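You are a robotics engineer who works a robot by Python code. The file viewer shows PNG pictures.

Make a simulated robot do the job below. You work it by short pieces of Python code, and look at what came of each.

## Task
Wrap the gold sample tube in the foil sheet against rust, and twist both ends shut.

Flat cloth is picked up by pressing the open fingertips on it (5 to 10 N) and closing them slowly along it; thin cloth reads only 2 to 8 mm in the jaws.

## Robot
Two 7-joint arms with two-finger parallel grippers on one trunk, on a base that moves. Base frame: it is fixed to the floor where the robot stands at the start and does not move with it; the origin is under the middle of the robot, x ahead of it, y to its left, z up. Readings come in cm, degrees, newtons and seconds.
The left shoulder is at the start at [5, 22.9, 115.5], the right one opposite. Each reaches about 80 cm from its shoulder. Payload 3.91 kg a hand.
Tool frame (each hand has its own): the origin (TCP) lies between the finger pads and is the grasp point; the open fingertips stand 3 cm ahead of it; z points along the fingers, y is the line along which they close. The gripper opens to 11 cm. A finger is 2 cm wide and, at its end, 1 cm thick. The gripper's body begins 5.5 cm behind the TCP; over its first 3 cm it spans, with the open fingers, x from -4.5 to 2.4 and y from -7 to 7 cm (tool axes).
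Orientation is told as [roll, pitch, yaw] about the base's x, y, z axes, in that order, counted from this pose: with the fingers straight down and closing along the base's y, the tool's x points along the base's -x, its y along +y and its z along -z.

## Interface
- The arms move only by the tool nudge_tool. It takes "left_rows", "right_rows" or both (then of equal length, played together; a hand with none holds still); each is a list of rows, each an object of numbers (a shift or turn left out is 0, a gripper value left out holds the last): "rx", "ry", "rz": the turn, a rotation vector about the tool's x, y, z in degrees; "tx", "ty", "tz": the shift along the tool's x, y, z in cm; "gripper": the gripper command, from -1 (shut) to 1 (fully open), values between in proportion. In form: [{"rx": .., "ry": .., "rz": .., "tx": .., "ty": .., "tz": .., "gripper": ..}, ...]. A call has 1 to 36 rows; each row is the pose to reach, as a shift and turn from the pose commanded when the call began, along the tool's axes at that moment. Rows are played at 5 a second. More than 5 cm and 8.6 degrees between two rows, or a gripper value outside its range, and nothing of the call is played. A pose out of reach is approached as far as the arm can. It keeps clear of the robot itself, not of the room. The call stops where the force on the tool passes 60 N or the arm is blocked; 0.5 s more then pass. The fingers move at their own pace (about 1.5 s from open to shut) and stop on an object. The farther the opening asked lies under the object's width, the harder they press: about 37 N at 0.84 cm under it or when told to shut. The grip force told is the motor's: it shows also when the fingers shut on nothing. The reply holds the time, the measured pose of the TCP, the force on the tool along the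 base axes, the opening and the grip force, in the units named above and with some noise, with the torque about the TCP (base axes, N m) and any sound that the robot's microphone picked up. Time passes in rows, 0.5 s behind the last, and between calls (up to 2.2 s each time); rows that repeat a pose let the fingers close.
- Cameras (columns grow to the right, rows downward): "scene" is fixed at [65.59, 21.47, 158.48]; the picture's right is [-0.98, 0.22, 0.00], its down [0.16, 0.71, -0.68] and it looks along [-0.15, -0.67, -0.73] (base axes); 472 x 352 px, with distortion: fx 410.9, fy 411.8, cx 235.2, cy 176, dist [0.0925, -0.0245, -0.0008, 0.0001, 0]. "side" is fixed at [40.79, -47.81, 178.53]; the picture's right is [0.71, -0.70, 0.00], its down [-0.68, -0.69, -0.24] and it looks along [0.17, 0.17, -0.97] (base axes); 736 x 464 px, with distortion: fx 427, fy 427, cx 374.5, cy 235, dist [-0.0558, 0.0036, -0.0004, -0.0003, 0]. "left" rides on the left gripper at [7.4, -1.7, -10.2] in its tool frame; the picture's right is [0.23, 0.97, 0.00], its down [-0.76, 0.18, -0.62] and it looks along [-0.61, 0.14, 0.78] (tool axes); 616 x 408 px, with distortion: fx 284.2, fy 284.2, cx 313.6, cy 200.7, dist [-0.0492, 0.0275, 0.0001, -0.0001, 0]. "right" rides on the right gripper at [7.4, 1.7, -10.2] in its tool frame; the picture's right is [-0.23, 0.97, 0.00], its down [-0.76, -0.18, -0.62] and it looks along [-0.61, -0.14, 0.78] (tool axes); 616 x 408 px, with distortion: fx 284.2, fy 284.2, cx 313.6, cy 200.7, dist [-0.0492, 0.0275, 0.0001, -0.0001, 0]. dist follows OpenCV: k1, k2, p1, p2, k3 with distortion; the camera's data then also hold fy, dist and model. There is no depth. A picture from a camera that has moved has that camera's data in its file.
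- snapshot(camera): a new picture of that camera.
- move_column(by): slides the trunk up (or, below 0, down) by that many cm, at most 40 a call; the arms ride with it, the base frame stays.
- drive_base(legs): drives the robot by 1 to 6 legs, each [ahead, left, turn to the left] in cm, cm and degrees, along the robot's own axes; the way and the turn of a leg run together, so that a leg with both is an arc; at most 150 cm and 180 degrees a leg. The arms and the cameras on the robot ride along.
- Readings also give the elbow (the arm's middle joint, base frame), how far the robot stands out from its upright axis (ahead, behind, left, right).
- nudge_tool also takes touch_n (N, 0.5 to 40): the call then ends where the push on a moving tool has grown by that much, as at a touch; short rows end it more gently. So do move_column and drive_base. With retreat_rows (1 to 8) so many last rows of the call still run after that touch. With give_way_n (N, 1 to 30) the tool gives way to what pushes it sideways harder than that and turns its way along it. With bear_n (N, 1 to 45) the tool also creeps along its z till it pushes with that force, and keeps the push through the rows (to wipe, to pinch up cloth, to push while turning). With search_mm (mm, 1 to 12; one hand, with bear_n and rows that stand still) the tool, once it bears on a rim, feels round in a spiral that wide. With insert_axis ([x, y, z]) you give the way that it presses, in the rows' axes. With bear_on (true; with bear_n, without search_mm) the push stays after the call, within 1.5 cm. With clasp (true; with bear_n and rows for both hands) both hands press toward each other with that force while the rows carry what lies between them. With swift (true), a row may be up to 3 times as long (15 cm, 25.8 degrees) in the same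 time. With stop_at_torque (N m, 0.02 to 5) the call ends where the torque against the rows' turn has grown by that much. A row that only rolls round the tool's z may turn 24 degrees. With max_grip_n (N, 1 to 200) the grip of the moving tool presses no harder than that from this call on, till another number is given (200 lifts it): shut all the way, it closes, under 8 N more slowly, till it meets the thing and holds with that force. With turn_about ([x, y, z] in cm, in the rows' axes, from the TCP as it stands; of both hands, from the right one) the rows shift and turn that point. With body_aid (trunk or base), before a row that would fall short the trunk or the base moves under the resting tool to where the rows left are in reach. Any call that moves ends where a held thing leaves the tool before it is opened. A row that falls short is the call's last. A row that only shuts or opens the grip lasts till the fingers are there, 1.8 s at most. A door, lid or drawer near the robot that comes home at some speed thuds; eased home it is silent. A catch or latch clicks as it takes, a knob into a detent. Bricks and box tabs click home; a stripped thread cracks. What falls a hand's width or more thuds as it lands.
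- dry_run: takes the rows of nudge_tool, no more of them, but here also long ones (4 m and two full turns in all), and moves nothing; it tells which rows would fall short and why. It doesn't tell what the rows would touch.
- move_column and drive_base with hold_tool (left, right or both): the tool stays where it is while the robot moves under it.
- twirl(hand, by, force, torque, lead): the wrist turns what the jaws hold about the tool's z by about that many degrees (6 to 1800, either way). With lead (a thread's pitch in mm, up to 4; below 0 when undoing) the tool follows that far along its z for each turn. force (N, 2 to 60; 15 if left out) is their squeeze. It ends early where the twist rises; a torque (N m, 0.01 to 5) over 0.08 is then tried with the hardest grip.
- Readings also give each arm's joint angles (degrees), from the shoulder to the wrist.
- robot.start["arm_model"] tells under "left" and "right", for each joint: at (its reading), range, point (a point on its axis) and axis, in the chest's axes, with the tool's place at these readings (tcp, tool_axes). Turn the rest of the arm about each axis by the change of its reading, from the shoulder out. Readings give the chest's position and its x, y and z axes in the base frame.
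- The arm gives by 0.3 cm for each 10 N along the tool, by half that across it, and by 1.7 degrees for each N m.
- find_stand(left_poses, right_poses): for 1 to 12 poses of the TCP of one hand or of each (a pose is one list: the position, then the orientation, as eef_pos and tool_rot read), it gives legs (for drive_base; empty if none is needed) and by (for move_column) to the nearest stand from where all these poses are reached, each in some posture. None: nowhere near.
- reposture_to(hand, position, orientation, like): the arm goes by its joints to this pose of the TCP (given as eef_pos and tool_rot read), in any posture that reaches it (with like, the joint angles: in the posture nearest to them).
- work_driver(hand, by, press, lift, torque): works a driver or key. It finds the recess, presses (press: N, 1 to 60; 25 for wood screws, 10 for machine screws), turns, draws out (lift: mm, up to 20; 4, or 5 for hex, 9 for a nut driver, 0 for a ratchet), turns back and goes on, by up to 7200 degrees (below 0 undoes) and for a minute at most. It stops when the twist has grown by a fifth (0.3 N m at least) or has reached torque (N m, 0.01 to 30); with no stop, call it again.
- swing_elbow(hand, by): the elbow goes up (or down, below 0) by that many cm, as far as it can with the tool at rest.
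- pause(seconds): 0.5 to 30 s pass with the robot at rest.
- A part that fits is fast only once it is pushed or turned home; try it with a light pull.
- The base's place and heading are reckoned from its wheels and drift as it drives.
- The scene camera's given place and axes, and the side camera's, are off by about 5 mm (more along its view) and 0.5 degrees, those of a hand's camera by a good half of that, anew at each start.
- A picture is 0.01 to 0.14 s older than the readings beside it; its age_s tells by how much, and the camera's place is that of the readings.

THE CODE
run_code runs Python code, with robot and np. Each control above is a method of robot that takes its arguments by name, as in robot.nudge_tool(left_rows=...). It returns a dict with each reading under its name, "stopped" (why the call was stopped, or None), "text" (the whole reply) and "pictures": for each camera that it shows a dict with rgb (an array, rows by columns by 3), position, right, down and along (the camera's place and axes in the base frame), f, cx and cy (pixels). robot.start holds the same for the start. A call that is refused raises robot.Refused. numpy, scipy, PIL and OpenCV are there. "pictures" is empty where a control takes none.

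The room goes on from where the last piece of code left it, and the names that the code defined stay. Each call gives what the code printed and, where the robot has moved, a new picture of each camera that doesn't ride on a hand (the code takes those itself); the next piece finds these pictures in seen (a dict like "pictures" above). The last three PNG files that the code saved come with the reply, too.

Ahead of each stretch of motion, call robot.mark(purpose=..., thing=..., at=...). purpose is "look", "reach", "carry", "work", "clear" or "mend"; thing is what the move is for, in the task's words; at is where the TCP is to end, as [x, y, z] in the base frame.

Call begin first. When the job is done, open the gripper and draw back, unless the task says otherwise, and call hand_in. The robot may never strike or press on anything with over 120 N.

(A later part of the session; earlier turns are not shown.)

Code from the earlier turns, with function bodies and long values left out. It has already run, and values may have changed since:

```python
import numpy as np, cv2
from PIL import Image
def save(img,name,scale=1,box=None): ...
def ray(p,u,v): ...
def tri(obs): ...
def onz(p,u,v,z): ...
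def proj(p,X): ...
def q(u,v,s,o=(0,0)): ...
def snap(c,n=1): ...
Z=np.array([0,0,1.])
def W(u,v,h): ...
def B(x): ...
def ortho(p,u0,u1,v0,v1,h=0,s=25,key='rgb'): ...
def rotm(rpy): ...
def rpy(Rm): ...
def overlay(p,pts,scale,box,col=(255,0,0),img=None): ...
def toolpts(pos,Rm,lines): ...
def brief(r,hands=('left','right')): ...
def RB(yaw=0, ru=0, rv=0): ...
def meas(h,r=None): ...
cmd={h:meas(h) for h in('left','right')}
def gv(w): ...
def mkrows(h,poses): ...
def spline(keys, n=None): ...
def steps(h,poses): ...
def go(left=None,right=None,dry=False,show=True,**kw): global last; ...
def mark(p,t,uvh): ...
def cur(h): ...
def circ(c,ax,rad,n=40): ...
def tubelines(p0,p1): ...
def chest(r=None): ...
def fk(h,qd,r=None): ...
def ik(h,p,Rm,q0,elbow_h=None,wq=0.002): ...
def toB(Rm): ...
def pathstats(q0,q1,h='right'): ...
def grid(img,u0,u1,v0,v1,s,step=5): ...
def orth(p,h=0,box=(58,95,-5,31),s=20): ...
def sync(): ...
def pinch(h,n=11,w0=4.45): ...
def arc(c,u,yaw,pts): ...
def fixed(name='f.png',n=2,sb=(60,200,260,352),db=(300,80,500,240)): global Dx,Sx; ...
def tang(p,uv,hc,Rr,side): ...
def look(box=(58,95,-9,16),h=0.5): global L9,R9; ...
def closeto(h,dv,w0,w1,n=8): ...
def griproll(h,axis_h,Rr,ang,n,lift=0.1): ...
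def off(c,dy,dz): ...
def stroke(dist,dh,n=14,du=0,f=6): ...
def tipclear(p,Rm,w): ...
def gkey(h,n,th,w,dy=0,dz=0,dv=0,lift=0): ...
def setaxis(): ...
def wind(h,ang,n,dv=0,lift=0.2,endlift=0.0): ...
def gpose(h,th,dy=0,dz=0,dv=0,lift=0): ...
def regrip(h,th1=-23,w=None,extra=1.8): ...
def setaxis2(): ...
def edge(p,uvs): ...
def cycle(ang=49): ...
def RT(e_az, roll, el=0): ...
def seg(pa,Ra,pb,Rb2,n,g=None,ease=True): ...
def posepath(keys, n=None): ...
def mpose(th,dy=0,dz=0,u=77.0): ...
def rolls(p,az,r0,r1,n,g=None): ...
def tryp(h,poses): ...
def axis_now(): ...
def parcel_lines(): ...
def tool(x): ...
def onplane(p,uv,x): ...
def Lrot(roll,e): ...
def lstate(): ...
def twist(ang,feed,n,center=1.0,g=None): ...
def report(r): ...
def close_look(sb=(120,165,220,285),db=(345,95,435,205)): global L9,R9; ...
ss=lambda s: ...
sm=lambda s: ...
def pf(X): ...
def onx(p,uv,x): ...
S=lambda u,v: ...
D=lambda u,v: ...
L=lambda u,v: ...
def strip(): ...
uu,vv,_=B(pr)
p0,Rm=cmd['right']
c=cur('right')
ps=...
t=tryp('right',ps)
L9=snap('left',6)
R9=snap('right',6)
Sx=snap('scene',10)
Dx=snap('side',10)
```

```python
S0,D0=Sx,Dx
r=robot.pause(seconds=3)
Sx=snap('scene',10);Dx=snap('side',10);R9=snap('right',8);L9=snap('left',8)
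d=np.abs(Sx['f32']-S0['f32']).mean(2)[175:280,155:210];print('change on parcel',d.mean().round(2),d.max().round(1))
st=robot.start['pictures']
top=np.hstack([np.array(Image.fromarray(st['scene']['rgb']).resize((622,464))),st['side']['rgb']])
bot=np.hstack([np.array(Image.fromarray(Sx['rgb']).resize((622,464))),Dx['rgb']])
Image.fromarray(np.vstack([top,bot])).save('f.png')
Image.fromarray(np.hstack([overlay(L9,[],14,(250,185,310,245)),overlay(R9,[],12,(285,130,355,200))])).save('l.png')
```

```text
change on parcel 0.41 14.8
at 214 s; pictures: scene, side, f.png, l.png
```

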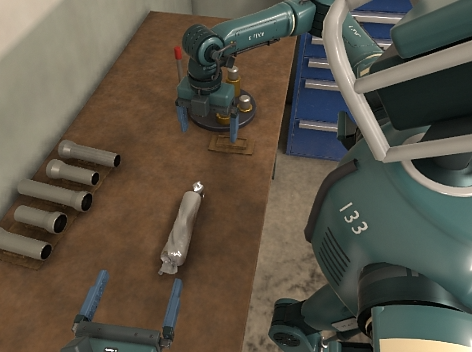

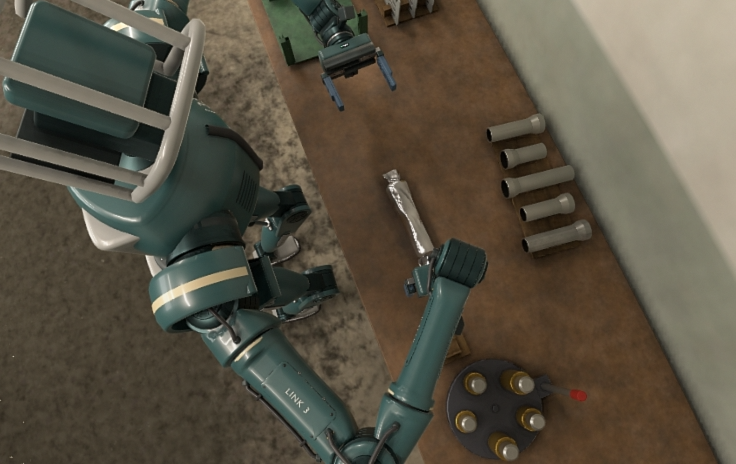

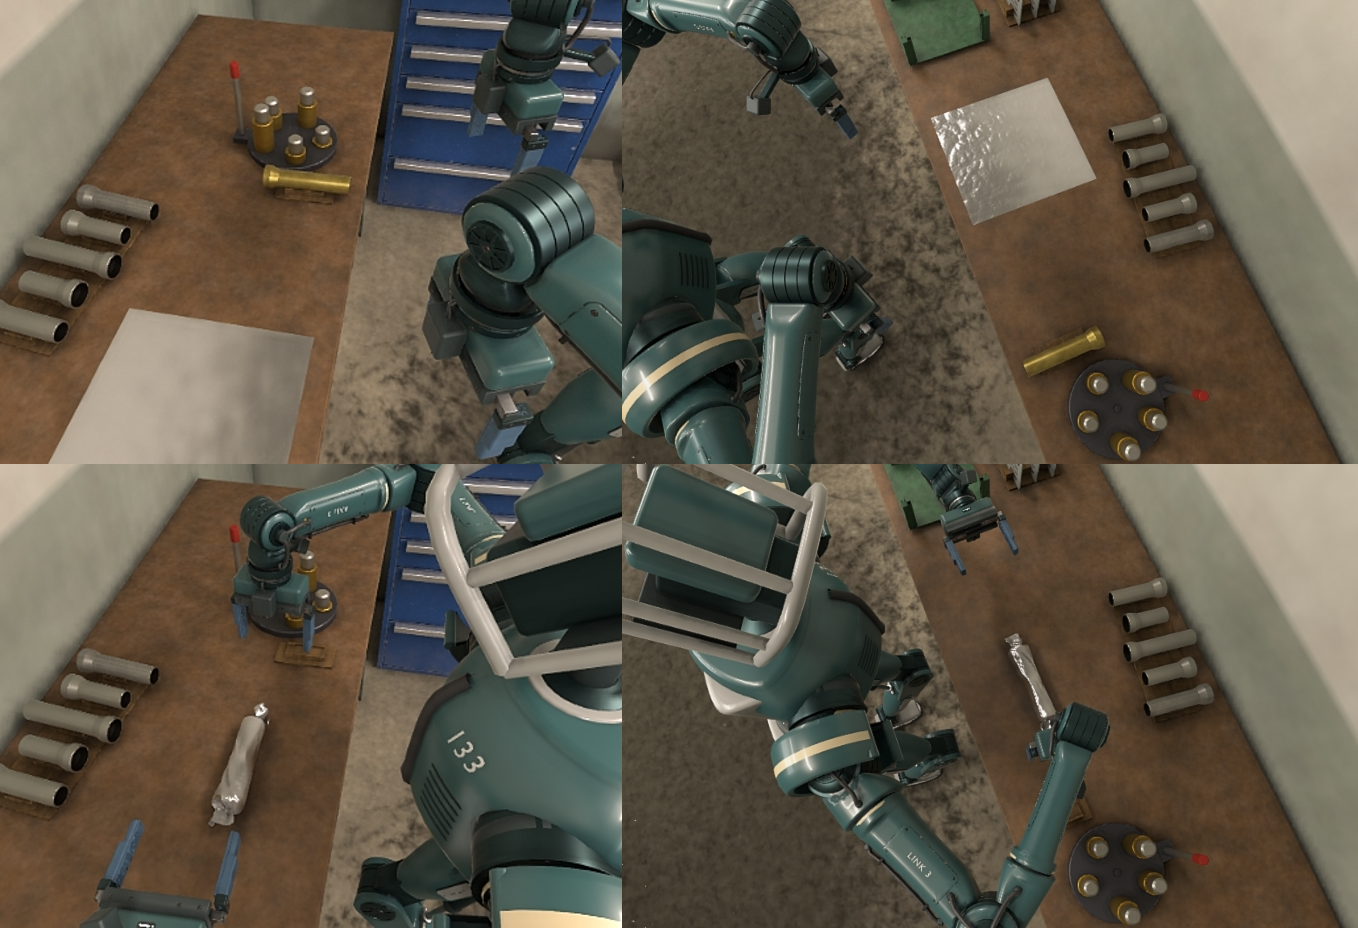

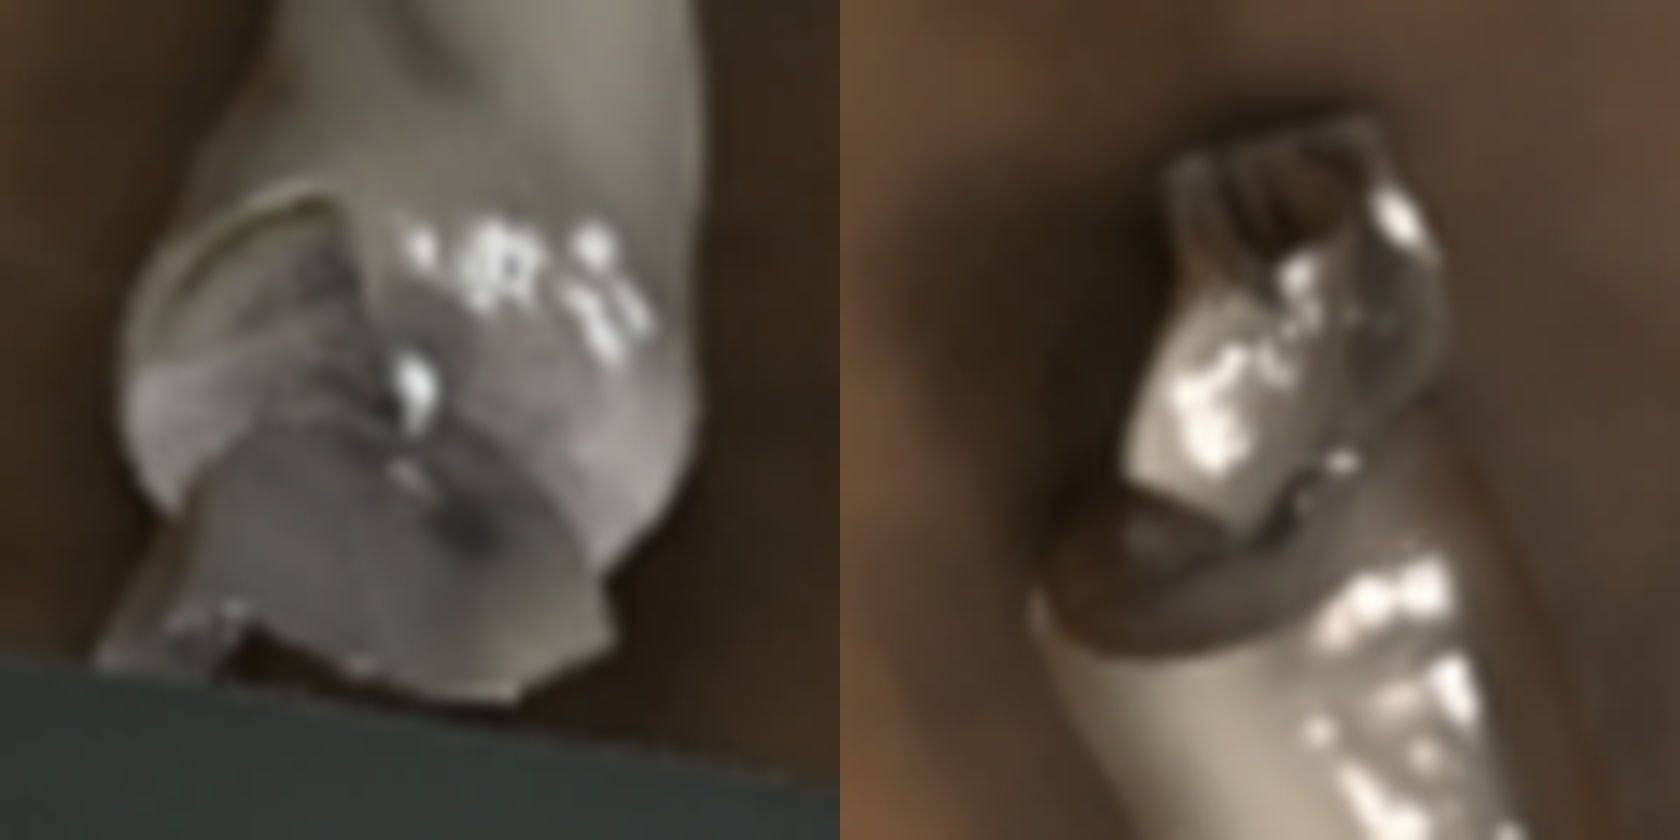

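Request:
hand_in()

```text
Handed in.
```

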